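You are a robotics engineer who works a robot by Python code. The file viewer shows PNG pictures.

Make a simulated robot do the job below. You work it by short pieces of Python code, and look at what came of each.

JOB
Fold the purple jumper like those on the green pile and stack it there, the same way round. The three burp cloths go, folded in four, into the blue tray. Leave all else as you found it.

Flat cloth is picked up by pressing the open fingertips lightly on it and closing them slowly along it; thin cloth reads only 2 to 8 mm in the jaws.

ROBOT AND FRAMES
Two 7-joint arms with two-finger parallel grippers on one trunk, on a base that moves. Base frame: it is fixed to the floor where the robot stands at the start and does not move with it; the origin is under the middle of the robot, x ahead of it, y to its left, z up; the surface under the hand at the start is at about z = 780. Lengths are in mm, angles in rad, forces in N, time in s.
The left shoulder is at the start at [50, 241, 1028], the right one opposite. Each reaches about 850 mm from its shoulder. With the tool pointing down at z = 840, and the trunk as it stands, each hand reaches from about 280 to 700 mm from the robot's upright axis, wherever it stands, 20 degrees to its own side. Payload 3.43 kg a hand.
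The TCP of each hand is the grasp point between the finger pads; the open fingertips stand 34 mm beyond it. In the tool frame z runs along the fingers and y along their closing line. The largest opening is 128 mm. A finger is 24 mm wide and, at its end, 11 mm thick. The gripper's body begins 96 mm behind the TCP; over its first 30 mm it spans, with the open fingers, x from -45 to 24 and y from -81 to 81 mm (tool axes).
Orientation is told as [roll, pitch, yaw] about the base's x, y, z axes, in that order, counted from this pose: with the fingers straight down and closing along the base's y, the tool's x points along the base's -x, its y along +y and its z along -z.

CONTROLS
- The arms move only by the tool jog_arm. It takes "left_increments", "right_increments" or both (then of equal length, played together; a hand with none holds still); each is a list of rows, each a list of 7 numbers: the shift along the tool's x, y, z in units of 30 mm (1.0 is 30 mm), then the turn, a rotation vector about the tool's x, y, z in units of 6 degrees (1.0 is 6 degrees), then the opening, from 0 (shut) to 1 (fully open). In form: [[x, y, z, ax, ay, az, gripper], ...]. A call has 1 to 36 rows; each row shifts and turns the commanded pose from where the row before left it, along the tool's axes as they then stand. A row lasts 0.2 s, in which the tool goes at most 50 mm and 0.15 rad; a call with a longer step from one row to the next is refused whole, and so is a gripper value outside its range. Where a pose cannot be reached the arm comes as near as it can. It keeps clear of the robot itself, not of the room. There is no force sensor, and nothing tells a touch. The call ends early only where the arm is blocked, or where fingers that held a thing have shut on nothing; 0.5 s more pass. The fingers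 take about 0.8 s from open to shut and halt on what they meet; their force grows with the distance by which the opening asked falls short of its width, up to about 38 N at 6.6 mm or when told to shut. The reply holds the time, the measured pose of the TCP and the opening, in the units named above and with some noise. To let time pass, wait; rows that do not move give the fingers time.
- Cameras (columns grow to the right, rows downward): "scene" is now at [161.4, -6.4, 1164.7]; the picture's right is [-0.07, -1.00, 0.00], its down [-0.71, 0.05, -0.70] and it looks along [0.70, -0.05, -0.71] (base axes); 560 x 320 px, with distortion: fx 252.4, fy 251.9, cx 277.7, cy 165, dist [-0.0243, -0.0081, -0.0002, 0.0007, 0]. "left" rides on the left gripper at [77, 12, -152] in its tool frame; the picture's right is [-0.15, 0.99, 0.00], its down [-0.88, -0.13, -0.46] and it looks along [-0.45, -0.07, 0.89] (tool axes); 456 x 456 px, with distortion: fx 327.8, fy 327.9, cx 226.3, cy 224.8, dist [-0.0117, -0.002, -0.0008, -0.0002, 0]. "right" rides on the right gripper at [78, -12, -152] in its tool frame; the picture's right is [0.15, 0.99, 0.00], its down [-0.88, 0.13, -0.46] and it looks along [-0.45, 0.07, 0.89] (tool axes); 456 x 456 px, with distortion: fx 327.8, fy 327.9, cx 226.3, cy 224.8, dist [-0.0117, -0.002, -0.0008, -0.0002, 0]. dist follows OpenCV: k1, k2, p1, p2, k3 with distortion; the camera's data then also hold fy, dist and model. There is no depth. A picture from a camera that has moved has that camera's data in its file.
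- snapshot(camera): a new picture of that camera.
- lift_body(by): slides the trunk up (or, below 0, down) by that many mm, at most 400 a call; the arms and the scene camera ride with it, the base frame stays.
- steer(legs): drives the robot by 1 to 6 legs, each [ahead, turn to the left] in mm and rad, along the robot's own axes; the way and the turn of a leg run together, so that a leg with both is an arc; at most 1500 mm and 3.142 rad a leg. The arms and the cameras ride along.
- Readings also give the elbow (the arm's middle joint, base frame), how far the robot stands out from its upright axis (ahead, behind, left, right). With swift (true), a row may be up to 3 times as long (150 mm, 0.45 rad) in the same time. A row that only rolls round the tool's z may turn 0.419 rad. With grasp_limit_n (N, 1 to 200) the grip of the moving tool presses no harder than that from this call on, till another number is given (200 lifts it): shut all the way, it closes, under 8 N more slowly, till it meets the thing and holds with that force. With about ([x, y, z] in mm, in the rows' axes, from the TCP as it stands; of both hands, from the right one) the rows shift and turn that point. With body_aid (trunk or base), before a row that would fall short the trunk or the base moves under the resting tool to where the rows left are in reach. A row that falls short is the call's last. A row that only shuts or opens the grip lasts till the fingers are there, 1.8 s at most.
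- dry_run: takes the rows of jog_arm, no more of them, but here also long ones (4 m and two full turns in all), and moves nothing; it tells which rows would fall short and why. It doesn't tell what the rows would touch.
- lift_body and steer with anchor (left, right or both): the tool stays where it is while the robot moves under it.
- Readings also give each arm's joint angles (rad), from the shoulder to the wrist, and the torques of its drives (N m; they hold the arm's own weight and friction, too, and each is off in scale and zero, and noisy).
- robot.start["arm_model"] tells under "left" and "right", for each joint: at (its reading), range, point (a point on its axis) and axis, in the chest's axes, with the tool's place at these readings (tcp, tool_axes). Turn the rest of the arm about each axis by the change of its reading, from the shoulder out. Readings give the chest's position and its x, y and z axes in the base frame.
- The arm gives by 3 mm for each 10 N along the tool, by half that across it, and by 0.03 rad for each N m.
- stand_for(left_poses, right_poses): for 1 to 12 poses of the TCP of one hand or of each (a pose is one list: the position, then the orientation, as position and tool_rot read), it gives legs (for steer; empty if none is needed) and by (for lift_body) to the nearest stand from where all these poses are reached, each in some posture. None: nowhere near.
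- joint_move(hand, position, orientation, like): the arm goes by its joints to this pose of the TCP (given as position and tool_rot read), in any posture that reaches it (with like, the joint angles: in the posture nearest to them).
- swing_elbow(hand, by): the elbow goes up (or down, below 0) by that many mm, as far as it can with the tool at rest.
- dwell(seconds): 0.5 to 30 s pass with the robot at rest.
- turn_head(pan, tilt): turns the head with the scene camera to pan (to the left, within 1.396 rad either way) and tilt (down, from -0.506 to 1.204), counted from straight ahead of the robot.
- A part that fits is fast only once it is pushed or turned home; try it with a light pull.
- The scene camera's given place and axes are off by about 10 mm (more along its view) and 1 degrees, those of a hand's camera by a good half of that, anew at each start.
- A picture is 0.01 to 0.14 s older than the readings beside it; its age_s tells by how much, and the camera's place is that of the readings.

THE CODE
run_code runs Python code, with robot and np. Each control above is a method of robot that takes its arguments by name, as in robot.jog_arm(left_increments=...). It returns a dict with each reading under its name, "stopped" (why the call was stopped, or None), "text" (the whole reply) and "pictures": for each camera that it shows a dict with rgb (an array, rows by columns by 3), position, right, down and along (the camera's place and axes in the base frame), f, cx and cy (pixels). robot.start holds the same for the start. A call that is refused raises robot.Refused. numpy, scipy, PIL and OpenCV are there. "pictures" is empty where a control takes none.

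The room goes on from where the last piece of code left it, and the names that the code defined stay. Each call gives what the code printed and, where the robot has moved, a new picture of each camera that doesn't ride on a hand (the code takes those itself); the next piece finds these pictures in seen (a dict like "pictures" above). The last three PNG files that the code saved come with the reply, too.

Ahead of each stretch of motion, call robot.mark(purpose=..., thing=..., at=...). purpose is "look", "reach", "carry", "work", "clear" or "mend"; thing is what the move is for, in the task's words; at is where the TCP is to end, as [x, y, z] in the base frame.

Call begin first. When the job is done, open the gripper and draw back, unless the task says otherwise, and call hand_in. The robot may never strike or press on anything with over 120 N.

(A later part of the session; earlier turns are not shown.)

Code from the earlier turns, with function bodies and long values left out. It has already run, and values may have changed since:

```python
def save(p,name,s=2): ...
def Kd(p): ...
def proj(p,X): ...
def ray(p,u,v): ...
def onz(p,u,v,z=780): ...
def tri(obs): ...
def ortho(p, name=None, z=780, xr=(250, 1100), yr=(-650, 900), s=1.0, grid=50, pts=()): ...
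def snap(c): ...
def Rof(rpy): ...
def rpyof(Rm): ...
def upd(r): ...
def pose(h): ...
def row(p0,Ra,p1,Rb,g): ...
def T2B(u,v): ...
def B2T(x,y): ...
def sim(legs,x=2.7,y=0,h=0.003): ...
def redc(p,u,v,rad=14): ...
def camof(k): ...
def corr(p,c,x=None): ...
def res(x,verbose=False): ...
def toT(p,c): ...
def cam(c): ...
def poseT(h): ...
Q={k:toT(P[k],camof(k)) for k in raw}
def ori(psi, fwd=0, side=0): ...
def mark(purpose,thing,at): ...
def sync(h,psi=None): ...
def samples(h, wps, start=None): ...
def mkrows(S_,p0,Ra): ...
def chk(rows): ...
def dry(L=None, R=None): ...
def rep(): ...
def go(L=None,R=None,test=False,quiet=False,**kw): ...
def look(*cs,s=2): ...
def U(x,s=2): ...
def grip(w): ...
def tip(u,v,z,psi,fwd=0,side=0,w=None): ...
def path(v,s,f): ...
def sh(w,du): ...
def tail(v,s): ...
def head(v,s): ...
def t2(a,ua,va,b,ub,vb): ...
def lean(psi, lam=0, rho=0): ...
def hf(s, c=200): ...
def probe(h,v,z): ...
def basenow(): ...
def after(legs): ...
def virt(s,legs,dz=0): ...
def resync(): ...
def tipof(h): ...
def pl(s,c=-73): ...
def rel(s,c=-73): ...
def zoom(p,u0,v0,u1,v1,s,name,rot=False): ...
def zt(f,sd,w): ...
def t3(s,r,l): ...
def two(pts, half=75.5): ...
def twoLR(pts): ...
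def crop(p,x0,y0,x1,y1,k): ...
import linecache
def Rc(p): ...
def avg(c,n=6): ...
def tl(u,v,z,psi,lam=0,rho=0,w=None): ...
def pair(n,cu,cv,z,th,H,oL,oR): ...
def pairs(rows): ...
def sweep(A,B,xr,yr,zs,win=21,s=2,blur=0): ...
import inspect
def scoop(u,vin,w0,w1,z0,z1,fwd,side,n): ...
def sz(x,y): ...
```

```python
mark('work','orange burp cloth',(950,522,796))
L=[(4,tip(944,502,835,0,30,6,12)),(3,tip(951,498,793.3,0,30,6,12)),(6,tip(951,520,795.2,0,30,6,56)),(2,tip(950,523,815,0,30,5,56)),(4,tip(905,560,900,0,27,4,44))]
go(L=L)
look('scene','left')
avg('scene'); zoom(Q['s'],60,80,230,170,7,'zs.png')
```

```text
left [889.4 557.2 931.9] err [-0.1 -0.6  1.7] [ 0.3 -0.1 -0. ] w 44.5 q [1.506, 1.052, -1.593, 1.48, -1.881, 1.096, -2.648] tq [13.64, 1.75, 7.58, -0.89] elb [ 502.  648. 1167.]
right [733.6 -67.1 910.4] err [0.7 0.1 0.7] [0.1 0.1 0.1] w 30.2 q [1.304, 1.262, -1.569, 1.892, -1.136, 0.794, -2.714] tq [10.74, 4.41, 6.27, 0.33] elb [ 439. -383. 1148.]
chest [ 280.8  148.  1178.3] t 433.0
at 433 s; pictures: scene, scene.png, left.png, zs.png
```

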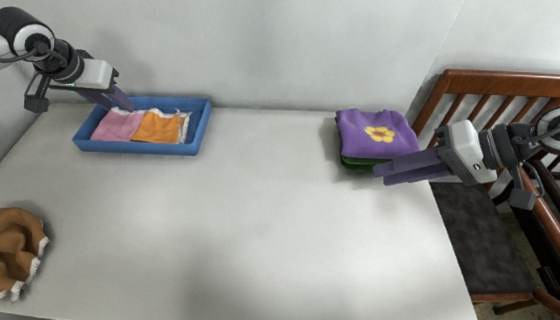

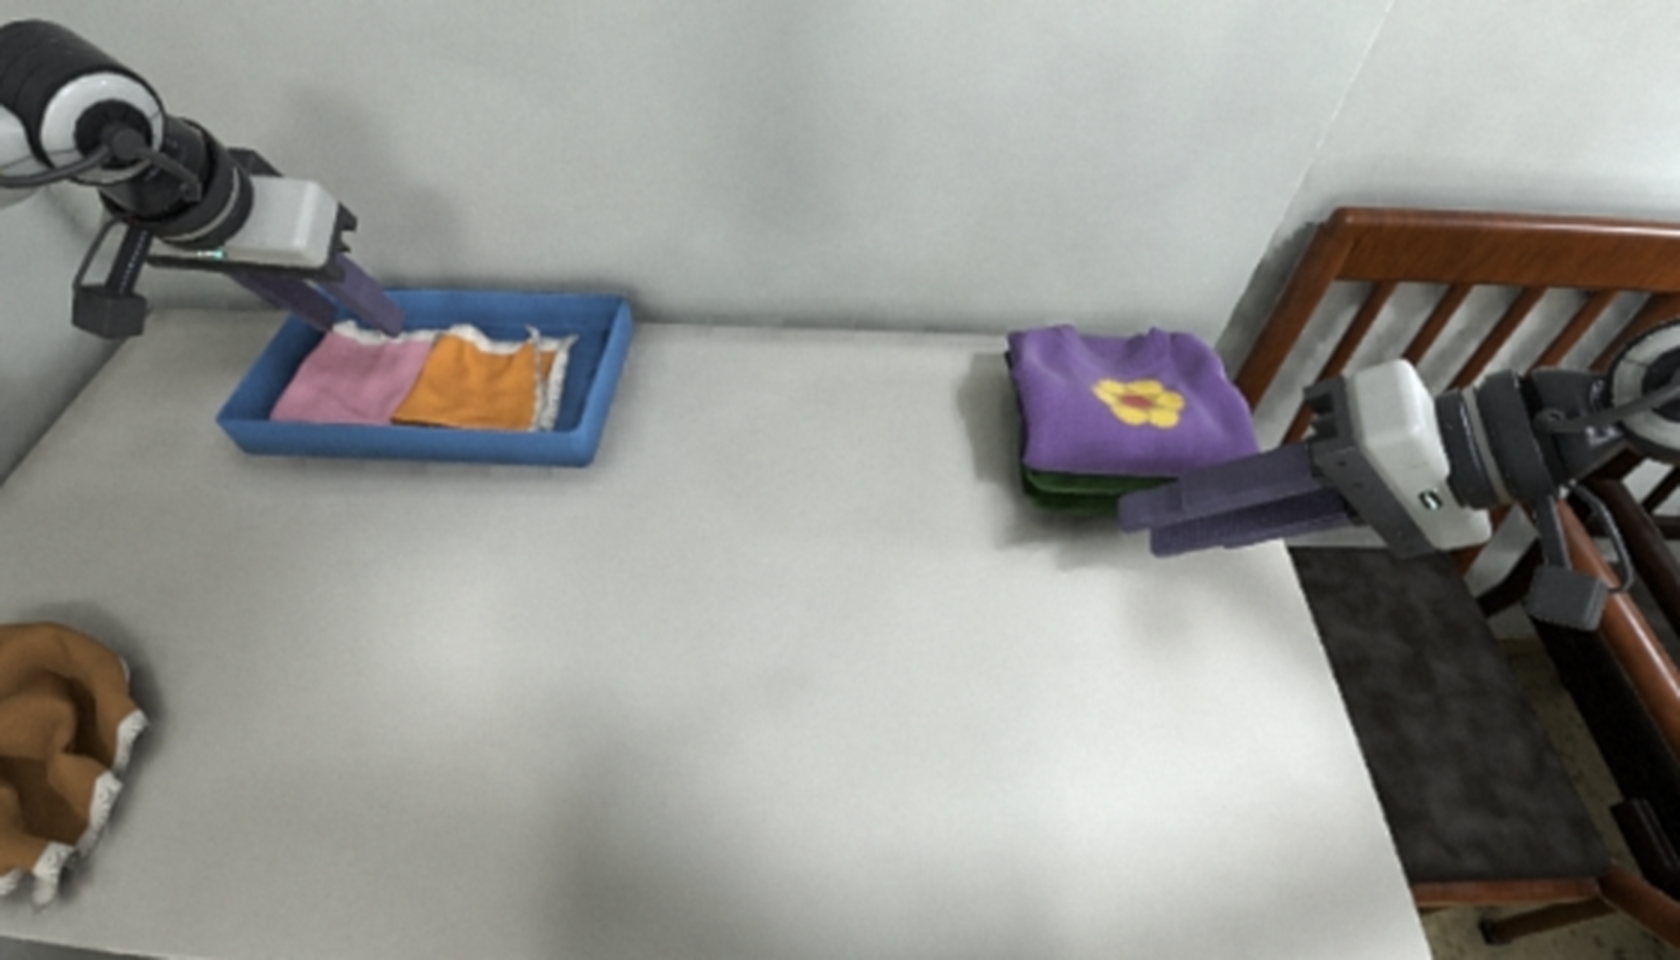

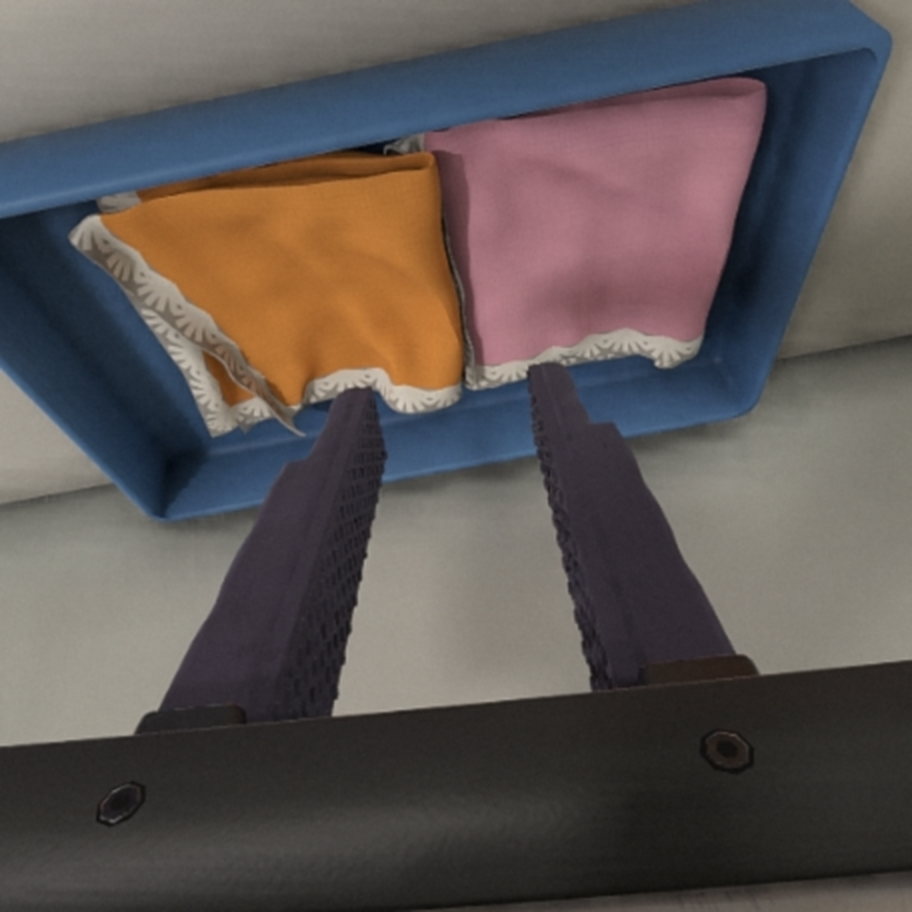

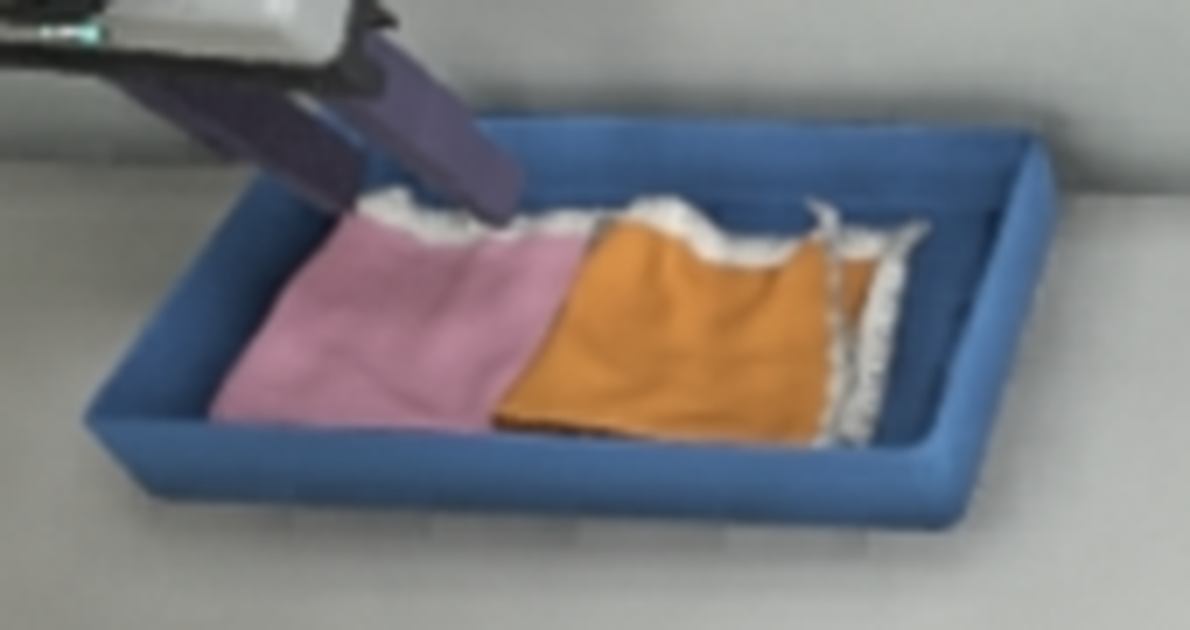

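```python
zoom(Q['s'],0,190,90,320,7,'z1.png')
ortho(Q['s'],'o1.png',z=790,xr=(440,720),yr=(580,940),s=3,grid=20)
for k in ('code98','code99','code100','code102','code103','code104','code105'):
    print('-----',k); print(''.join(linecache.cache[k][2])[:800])
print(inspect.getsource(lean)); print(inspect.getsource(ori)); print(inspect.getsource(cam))
```

```text
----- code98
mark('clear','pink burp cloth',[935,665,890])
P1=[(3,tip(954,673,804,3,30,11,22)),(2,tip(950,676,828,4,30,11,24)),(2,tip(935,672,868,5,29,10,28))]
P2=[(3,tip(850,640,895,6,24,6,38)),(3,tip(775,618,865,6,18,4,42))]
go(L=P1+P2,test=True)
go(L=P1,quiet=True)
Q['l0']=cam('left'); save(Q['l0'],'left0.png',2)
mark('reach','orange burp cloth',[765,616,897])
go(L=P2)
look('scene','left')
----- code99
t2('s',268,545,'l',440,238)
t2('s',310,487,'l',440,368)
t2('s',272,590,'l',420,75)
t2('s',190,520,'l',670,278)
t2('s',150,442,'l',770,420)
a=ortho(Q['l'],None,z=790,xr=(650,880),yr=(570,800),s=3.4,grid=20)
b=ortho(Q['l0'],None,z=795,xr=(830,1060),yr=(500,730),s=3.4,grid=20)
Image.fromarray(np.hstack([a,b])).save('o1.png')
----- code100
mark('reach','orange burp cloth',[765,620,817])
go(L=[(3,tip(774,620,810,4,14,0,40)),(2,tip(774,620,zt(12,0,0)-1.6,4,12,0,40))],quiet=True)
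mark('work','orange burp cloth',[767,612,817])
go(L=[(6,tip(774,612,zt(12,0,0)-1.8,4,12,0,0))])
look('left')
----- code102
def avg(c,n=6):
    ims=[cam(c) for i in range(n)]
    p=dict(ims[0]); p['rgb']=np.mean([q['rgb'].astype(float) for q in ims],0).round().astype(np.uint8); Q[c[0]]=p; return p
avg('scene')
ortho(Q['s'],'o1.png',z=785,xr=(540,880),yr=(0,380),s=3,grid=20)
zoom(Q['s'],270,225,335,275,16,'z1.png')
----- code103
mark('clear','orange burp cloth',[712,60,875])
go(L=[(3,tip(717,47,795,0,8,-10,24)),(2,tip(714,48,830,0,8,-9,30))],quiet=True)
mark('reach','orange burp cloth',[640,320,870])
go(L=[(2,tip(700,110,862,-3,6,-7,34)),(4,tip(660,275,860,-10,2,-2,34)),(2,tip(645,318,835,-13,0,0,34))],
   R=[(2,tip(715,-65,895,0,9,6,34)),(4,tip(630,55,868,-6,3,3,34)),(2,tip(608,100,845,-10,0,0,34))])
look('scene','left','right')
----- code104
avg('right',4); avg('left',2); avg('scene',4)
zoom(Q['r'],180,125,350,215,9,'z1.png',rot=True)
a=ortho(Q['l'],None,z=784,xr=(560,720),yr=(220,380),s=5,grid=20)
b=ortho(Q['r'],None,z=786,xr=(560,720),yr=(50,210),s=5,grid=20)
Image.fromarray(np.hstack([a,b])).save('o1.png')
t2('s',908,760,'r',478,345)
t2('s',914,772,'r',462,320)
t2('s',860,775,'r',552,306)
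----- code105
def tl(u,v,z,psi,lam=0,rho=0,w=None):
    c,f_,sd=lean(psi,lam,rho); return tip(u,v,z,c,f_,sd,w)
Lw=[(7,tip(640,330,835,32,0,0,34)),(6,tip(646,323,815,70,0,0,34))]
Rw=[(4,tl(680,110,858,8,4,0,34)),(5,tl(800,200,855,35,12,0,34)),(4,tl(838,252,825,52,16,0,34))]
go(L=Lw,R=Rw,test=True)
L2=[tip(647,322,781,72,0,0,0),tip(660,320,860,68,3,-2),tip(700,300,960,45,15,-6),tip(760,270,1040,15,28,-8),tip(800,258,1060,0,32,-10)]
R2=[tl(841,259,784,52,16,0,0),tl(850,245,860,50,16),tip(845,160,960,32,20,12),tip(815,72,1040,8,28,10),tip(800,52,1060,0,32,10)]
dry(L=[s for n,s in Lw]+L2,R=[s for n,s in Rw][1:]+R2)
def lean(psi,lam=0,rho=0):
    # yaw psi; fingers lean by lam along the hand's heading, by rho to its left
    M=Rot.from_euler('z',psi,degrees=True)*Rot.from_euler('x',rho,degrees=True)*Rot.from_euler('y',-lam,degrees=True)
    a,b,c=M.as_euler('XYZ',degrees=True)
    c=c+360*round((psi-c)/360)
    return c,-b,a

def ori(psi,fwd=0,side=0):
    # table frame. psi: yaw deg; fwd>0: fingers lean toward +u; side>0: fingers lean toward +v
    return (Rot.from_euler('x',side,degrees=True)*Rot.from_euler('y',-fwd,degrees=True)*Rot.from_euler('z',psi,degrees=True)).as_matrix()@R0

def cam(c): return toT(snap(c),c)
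at 433 s; pictures: z1.png, o1.png
```

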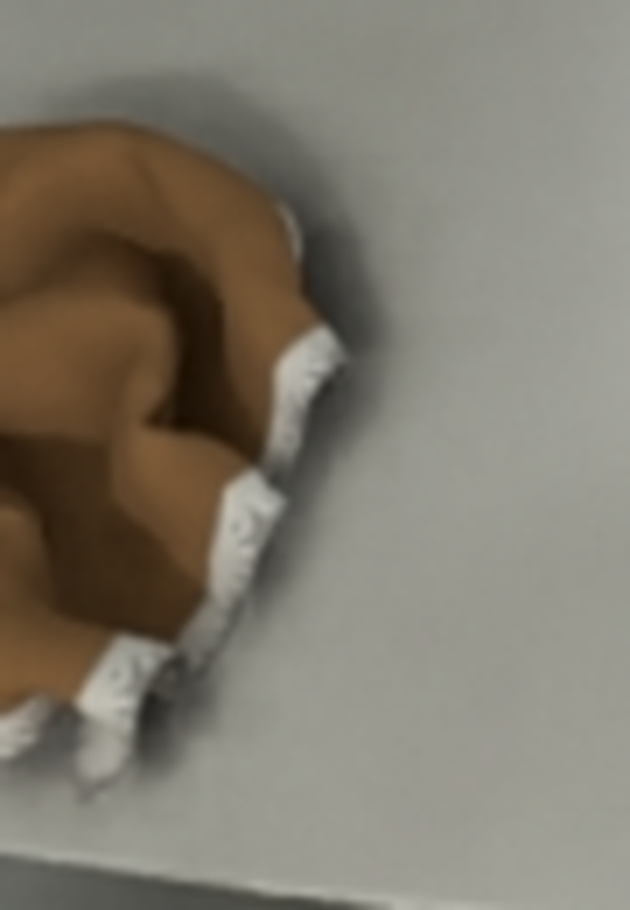

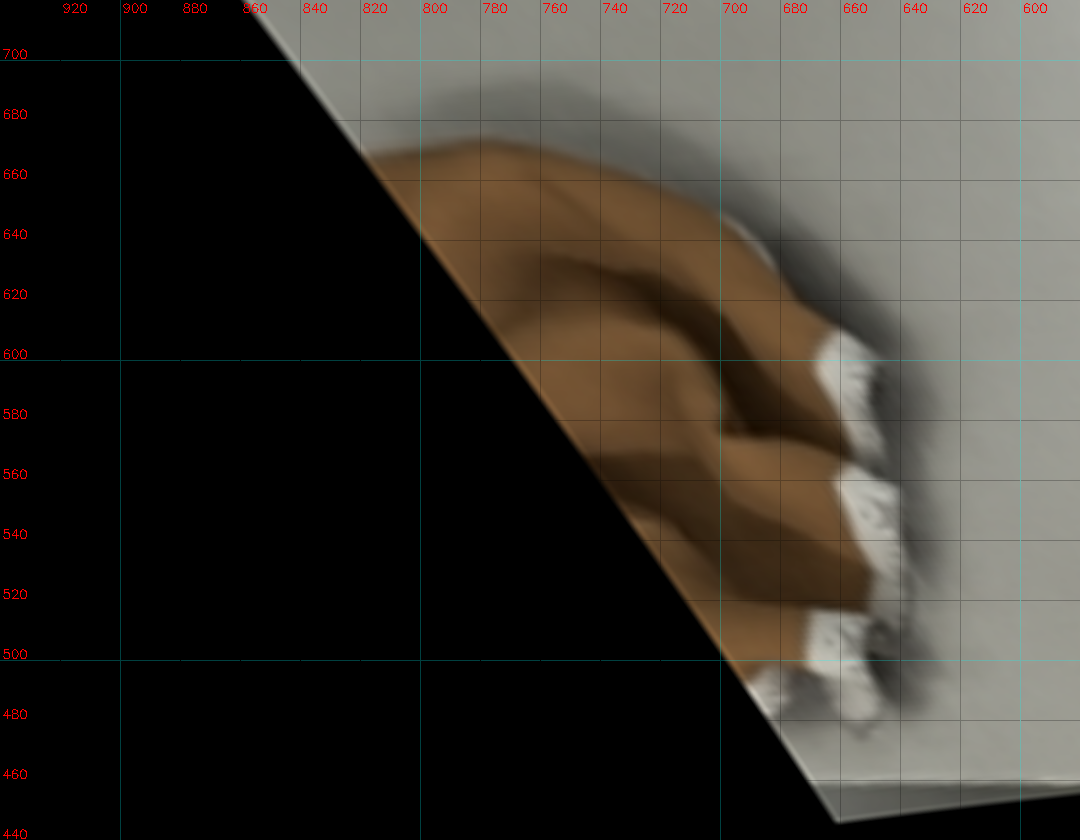

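```python
Lw=[(4,tip(800,590,925,10,18,4,40)),(5,tip(660,640,930,28,4,6,38)),(4,tl(575,665,920,40,0,0,36))]
go(L=Lw,test=True)
```

```text
rows 13 {'left': (np.float64(29.3), np.float64(0.086))}
every row is in reach
at 433 s; pictures: scene
```

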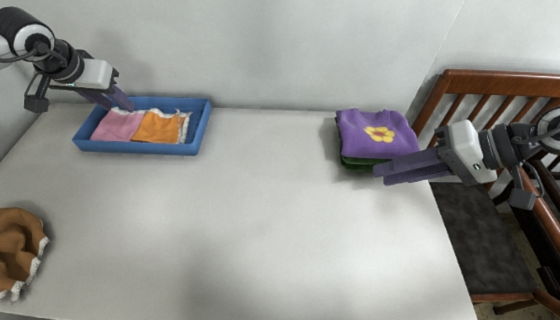

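```python
mark('reach','brown burp cloth',(570,685,950))
Lw=[(4,tip(800,595,925,14,18,4,40)),(5,tip(665,655,932,40,4,5,38)),(4,tl(572,688,922,60,0,0,36))]
go(L=Lw)
look('scene'); p=avg('left',4); save(p,'left.png',2)
ortho(p,'ol.png',z=795,xr=(440,740),yr=(600,940),s=3.2,grid=20)
```

```text
left [571.7 686.5 957.4] err [-0.3 -1.5  1.4] [ 0.3 -0.   0.2] w 35.5 q [1.639, 1.829, -1.574, 1.925, -1.571, 1.635, -1.995] tq [2.59, -0.17, 6.93, -0.89] elb [ 271.  694. 1174.]
right [733.6 -67.1 910.5] err [0.7 0.1 0.8] [0.1 0.1 0.1] w 30.2 q [1.306, 1.262, -1.571, 1.894, -1.136, 0.794, -2.714] tq [10.56, 4.45, 6.44, 0.14] elb [ 439. -383. 1148.]
chest [ 280.7  148.  1178. ] t 436.1
at 436 s; pictures: scene, scene.png, left.png, ol.png
```

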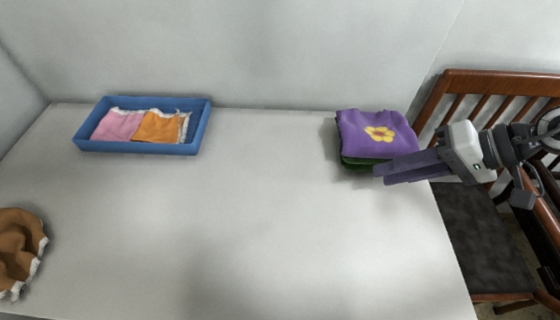

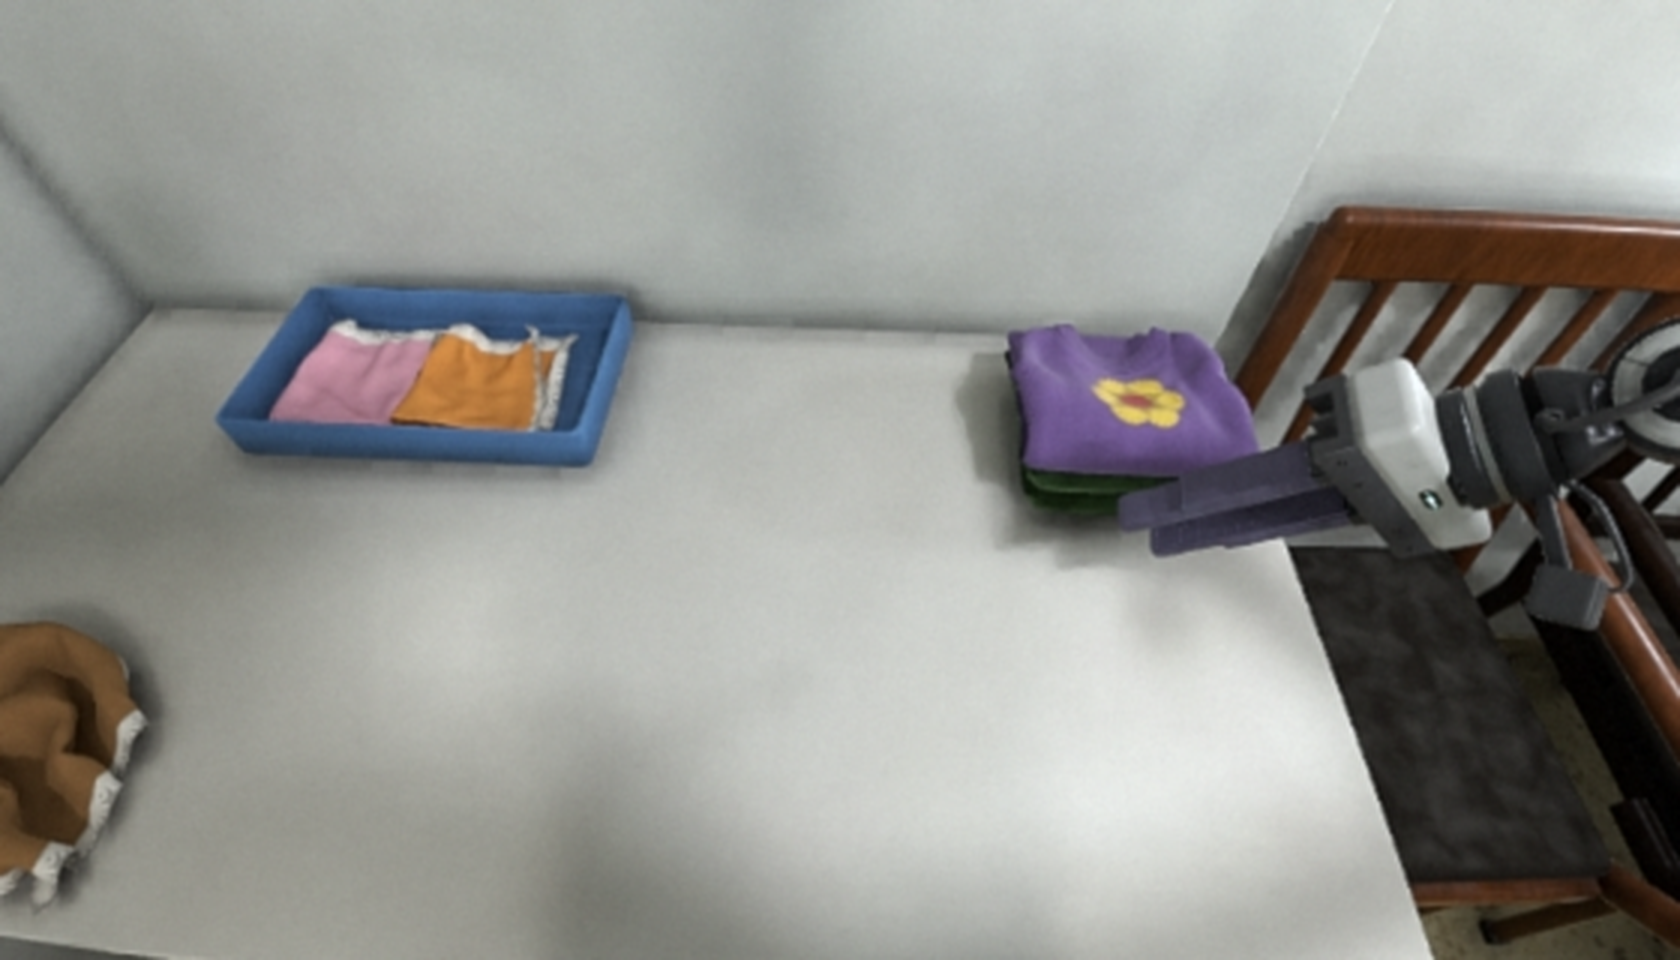

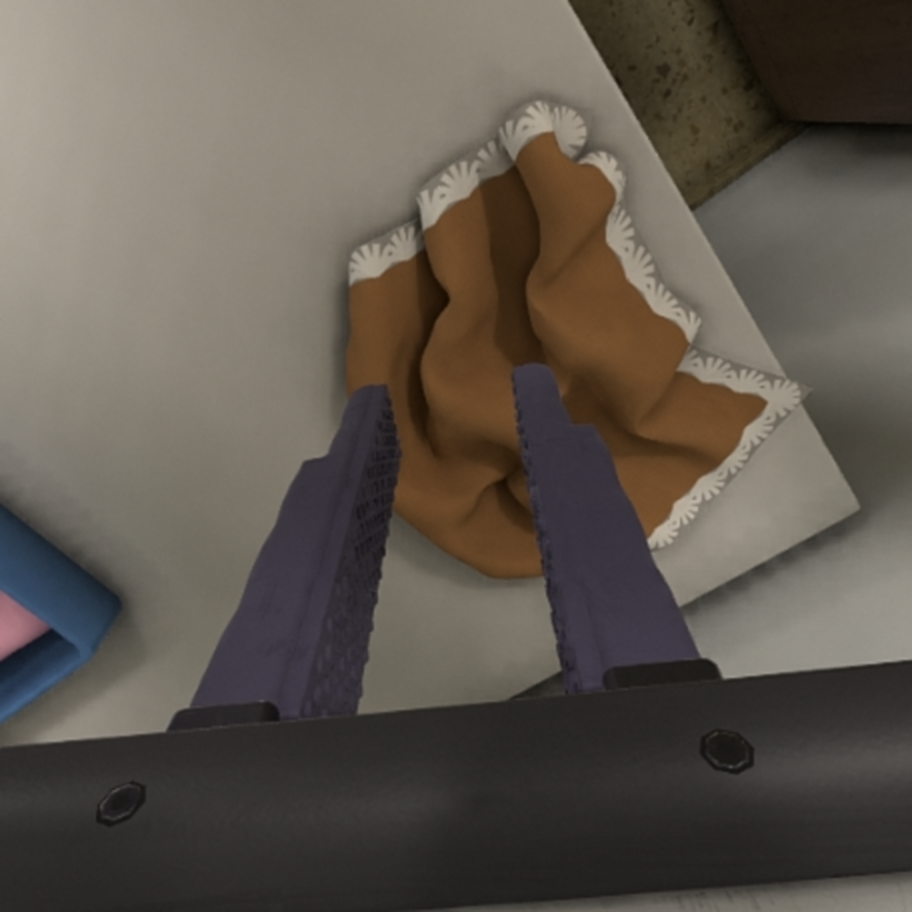

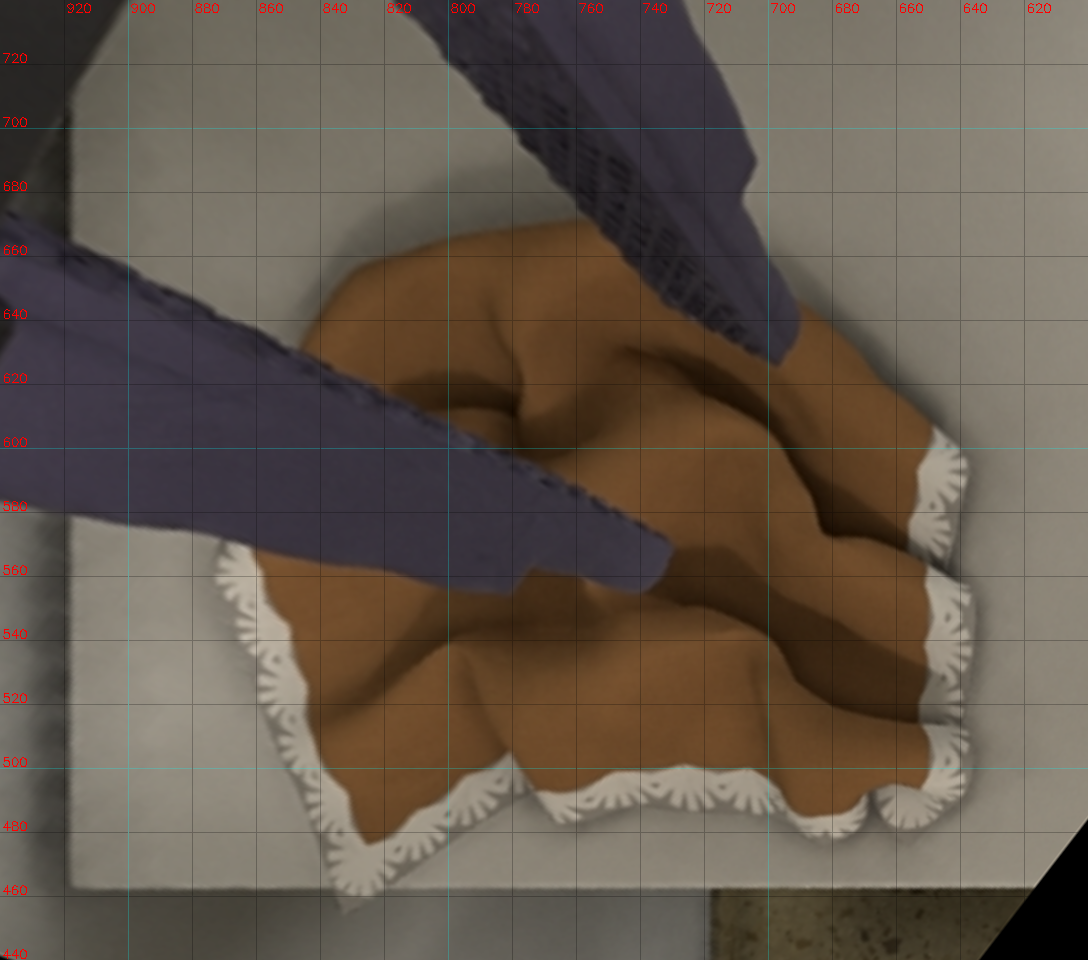

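```python
avg('scene',8)
zoom(Q['s'],0,225,60,310,11,'z1.png')
zoom(Q['l'],160,40,330,180,6,'z2.png',True)
def sz(x,y): return (x/7)*3,(190+y/7)*3
for nm,(a,b),(c,d) in (('B',(85,797),(588,108)),('crest1 out',(178,648),(503,122)),('crest1 in',(118,636),(516,160)),('crest2 out',(287,497),(418,195)),('crest2 in',(245,468),(424,229)),('crest3 out',(348,357),(352,250)),('crest3 in',(325,325),(349,283))):
    print(nm,end=' '); t2('s',*sz(a,b),'l',c,d)
print('A',onz(Q['l'],U(813),U(390),783).round())
```

```text
B [475.2 655.2 787. ] [array([ 0.2, -0.2]), array([ 0.4, -0.2])]
crest1 out [510.5 635.7 803.6] [array([-0.8,  0.9]), array([-2.1,  1.1])]
crest1 in [512.9 650.8 807.7] [array([ 0., -0.]), array([ 0., -0.])]
crest2 out [556.3 637.  793.4] [array([-0.2,  0.4]), array([-0.7,  0.4])]
crest2 in [562.3 649.5 799. ] [array([-0.1,  0.2]), array([-0.3,  0.2])]
crest3 out [595.4 636.4 799.6] [array([-0.4,  0.8]), array([-1.6,  1.1])]
crest3 in [604.6 646.5 802.8] [array([-0.1,  0.3]), array([-0.6,  0.4])]
A [452. 842. 783.]
at 436 s; pictures: z1.png, z2.png
```

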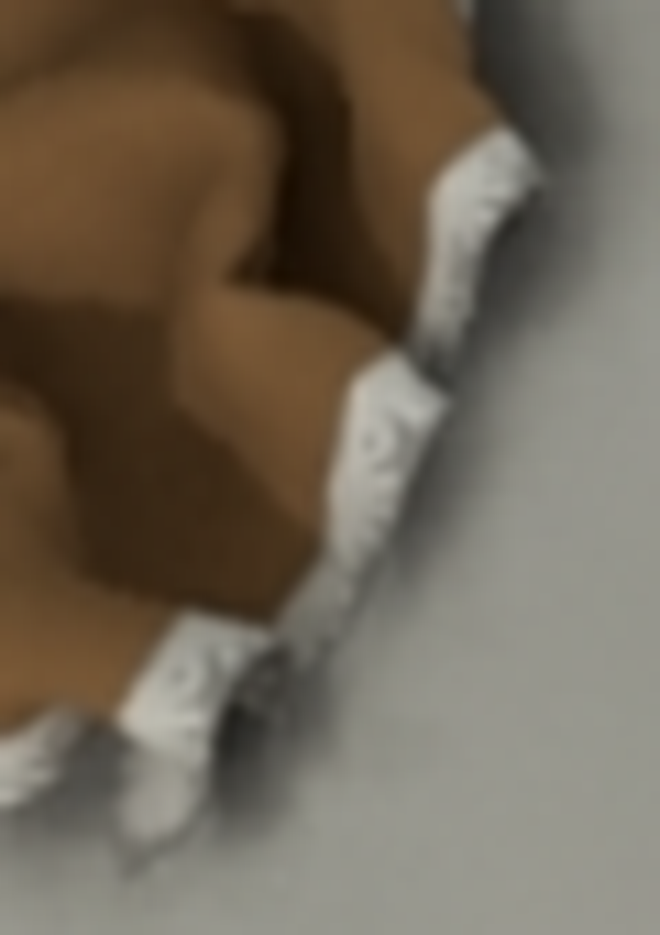

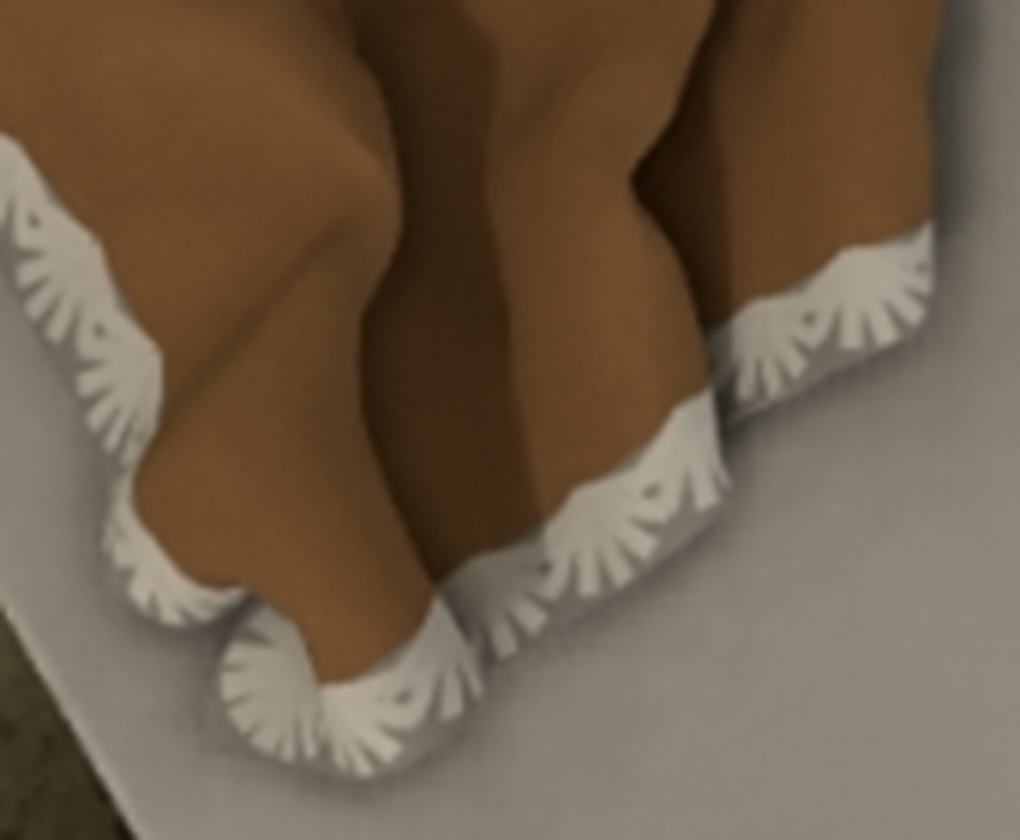

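```python
mark('reach','brown burp cloth',(556,652,783))
go(L=[(3,tl(560,660,850,68,0,0,32)),(3,tl(556,653,795,70,0,0,30)),(2,tl(556,653,782.5,70,0,0,30)),(5,tl(553,646,782.5,70,0,0,0))])
look('scene','left')
```

```text
left [552.3 645.4 817.6] err [-0.7 -0.6  1.1] [-0.1 -0.1 -0.1] w 3.2 q [1.457, 1.787, -1.904, 2.009, -1.744, 1.157, -1.667] tq [3.0, 3.08, 6.5, 0.28] elb [ 282.  695. 1177.]
right [733.5 -67.1 910.6] err [0.6 0.2 0.9] [0.1 0.1 0.1] w 30.2 q [1.353, 1.262, -1.625, 1.894, -1.121, 0.782, -2.723] tq [10.36, 3.81, 6.39, 0.01] elb [ 440. -383. 1152.]
chest [ 280.7  148.1 1177.9] t 439.9
at 440 s; pictures: scene, scene.png, left.png
```

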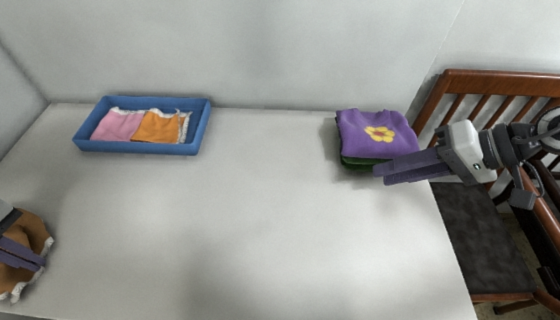

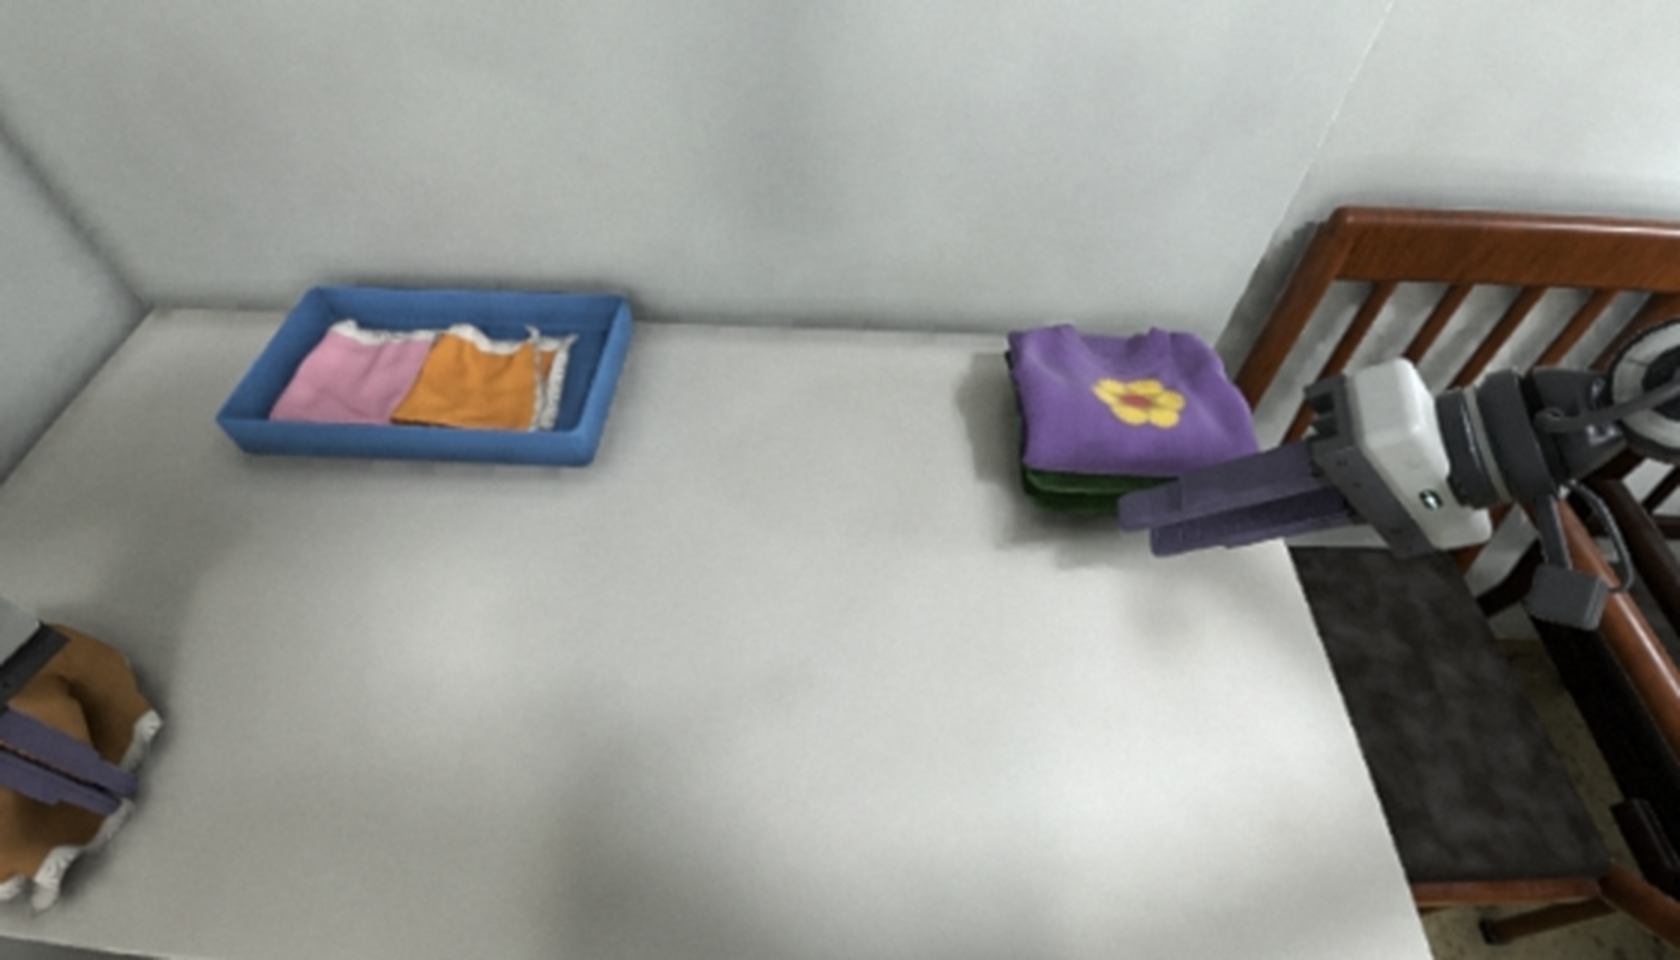

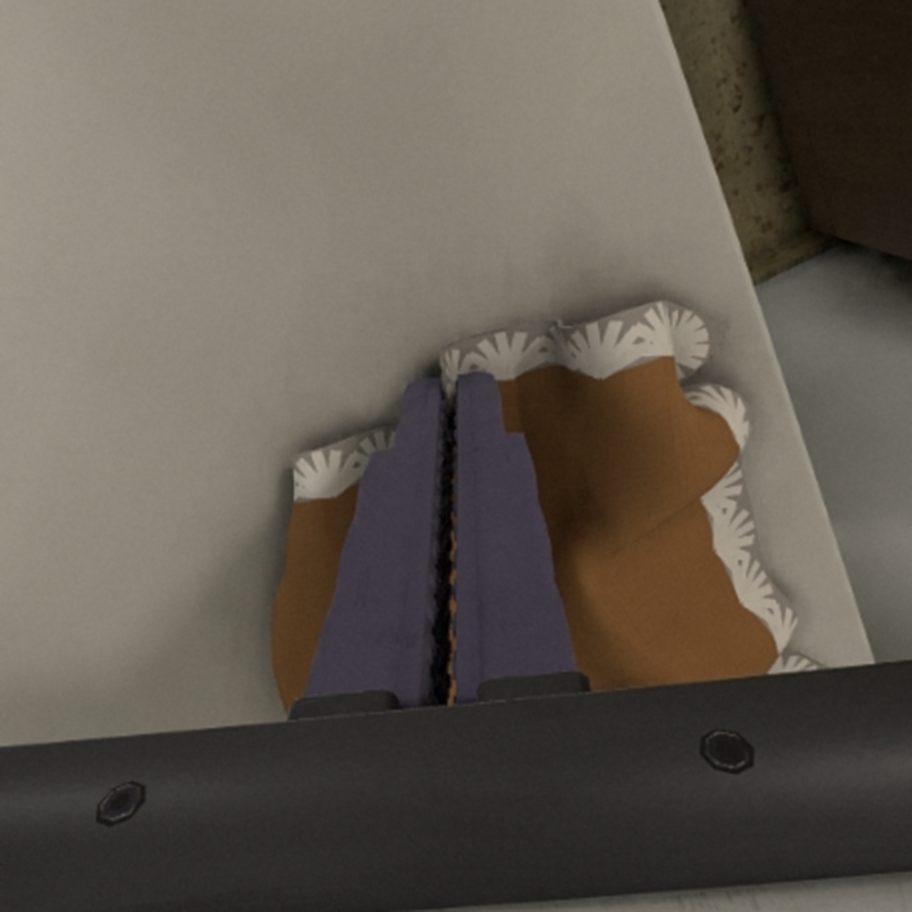

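```python
mark('carry','brown burp cloth',(715,85,795))
Lw=[(2,tl(564,630,794,70)),(4,tl(630,525,797,70)),(5,tl(705,365,797,66)),(4,tl(732,220,796,60)),(5,tl(718,85,792,55))]
Rw=[(6,tip(700,-60,890,0,6,15,32)),(8,tip(640,-75,885,0,2,4,34))]
go(L=Lw,R=Rw,test=True)
```

```text
rows 20 {'left': (np.float64(39.0), np.float64(0.029)), 'right': (np.float64(8.0), np.float64(0.103))}
every row is in reach
at 440 s; pictures: scene
```

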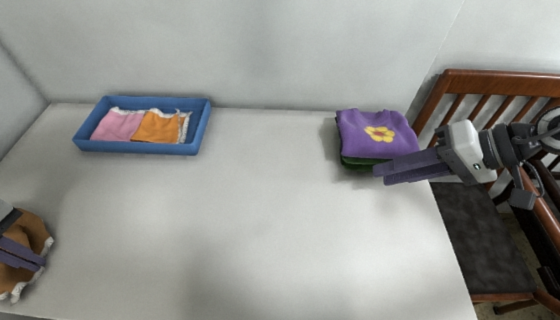

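```python
Rw=[(6,tip(700,-70,890,0,6,17,32)),(8,tip(640,-100,885,0,2,6,34))]
go(L=Lw,R=Rw)
look('scene','left','right')
```

```text
left [717.6  84.2 826.4] err [-0.4 -0.8  0.4] [ 0.1 -0.1  0.1] w 3.2 q [1.421, -0.01, -1.754, 1.323, -1.676, 1.361, -0.82] tq [14.29, 0.9, 6.93, -0.08] elb [ 636.  365. 1127.]
right [ 639.1 -103.2  919.8] err [0.3 0.3 1. ] [ 0.1 -0.1 -0.1] w 33.2 q [1.632, 1.201, -1.724, 2.238, -1.592, 1.37, -2.107] tq [9.32, 2.25, 5.52, -0.7] elb [ 461. -375. 1182.]
chest [ 280.6  148.2 1177.3] t 444.4
at 444 s; pictures: scene, scene.png, left.png, right.png
```

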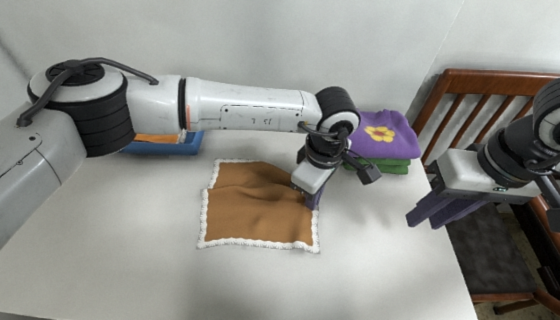

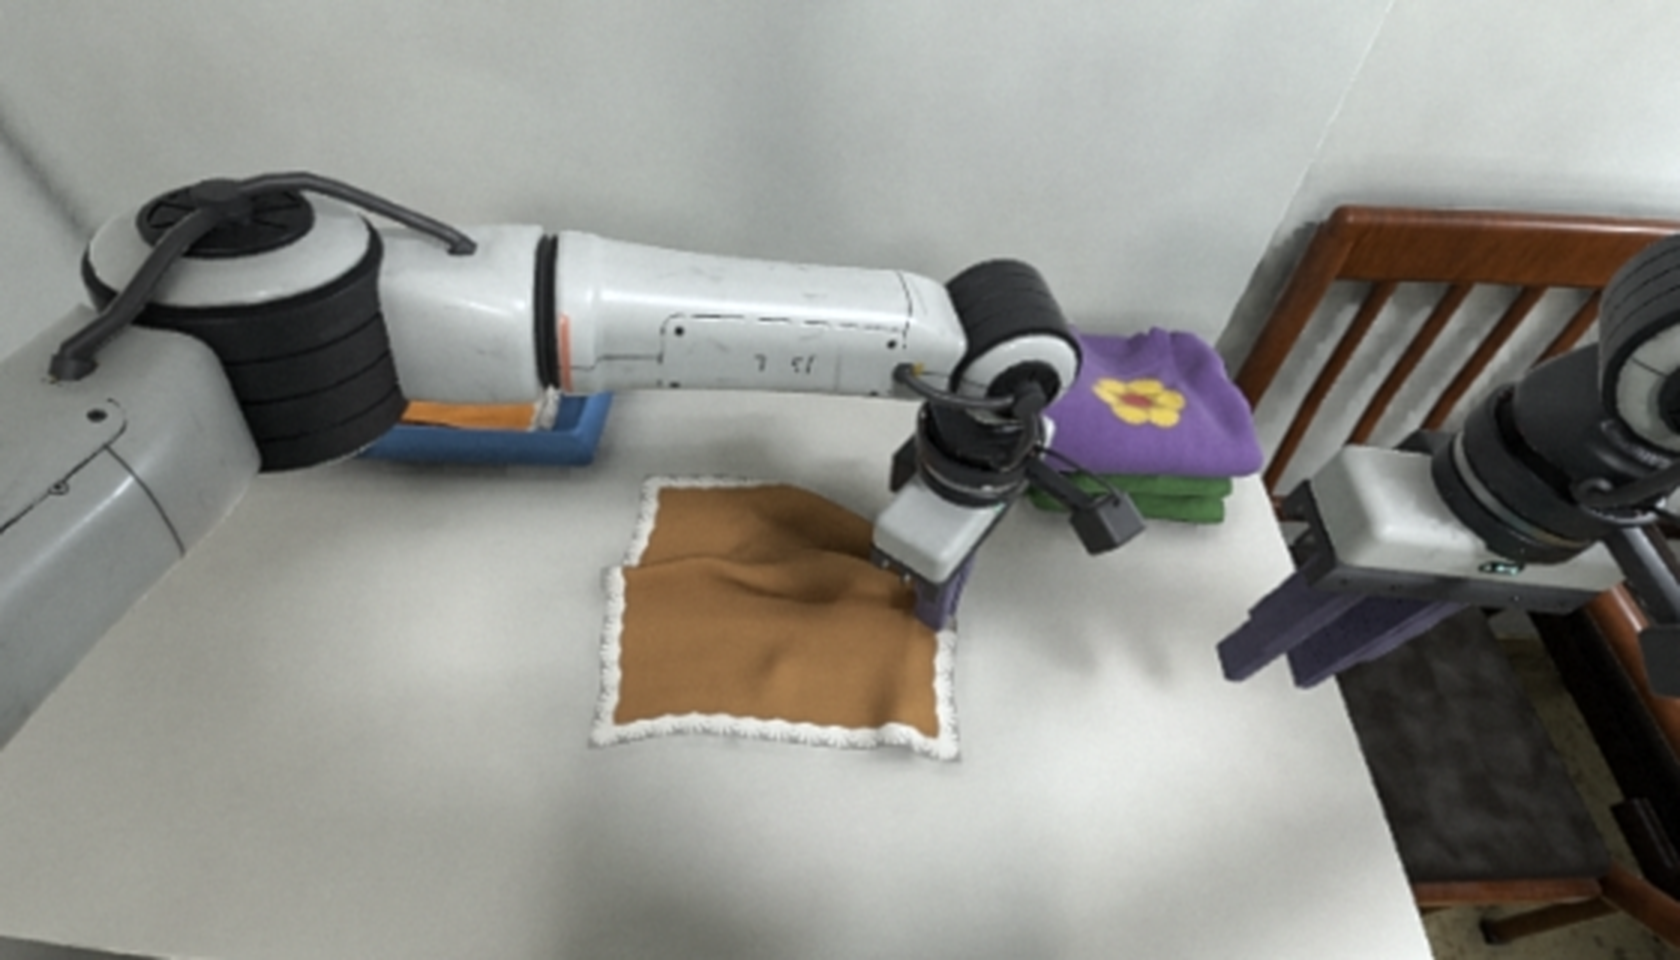

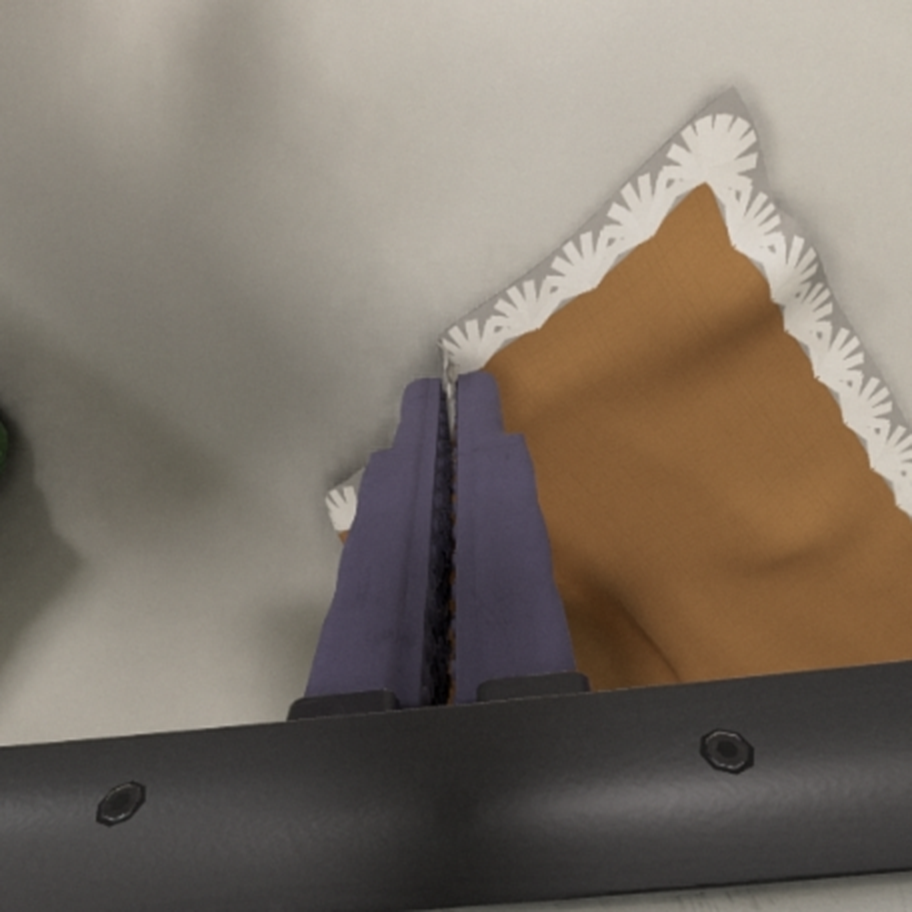

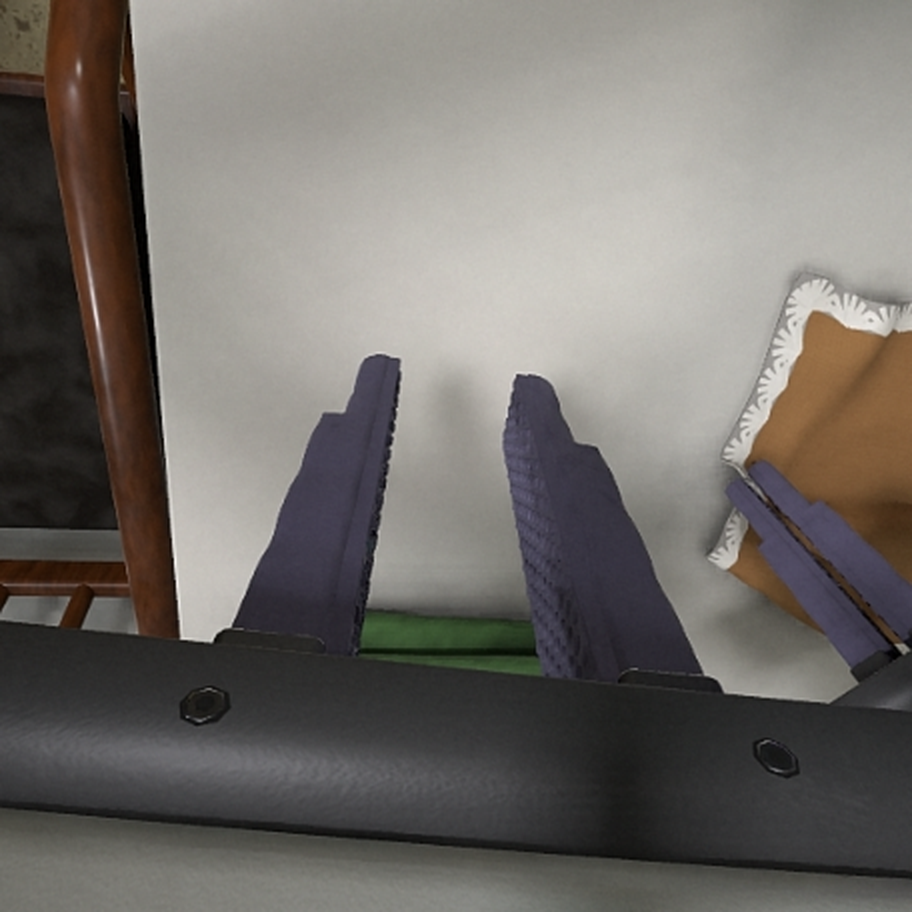

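```python
avg('scene',8)
for nm,c,x,y,z in(('B l','l',734,87,783),('B r','r',806,270,783),('B s','s',960,761,783),('A s','s',589,748,783),('D s','s',645,478,783)):
    s_=3 if c=='s' else 2
    print(nm,onz(Q[c],U(x,s_),U(y,s_),z).round(1))
t2('l',734,87,'r',806,270)
ortho(Q['s'],'o1.png',z=783,xr=(580,880),yr=(20,380),s=3.2,grid=20)
ortho(Q['l'],'ol.png',z=783,xr=(580,760),yr=(30,210),s=5,grid=20)
```

```text
B l [605.7  68.2 783. ]
B r [607.4  73.6 783. ]
B s [609.3  69.8 783. ]
A s [605.1 327.3 783. ]
D s [846.6 335.8 783. ]
[606.9  67.4 790.1] [array([2.6, 0.1]), array([-1.4,  0.7])]
at 444 s; pictures: o1.png, ol.png
```

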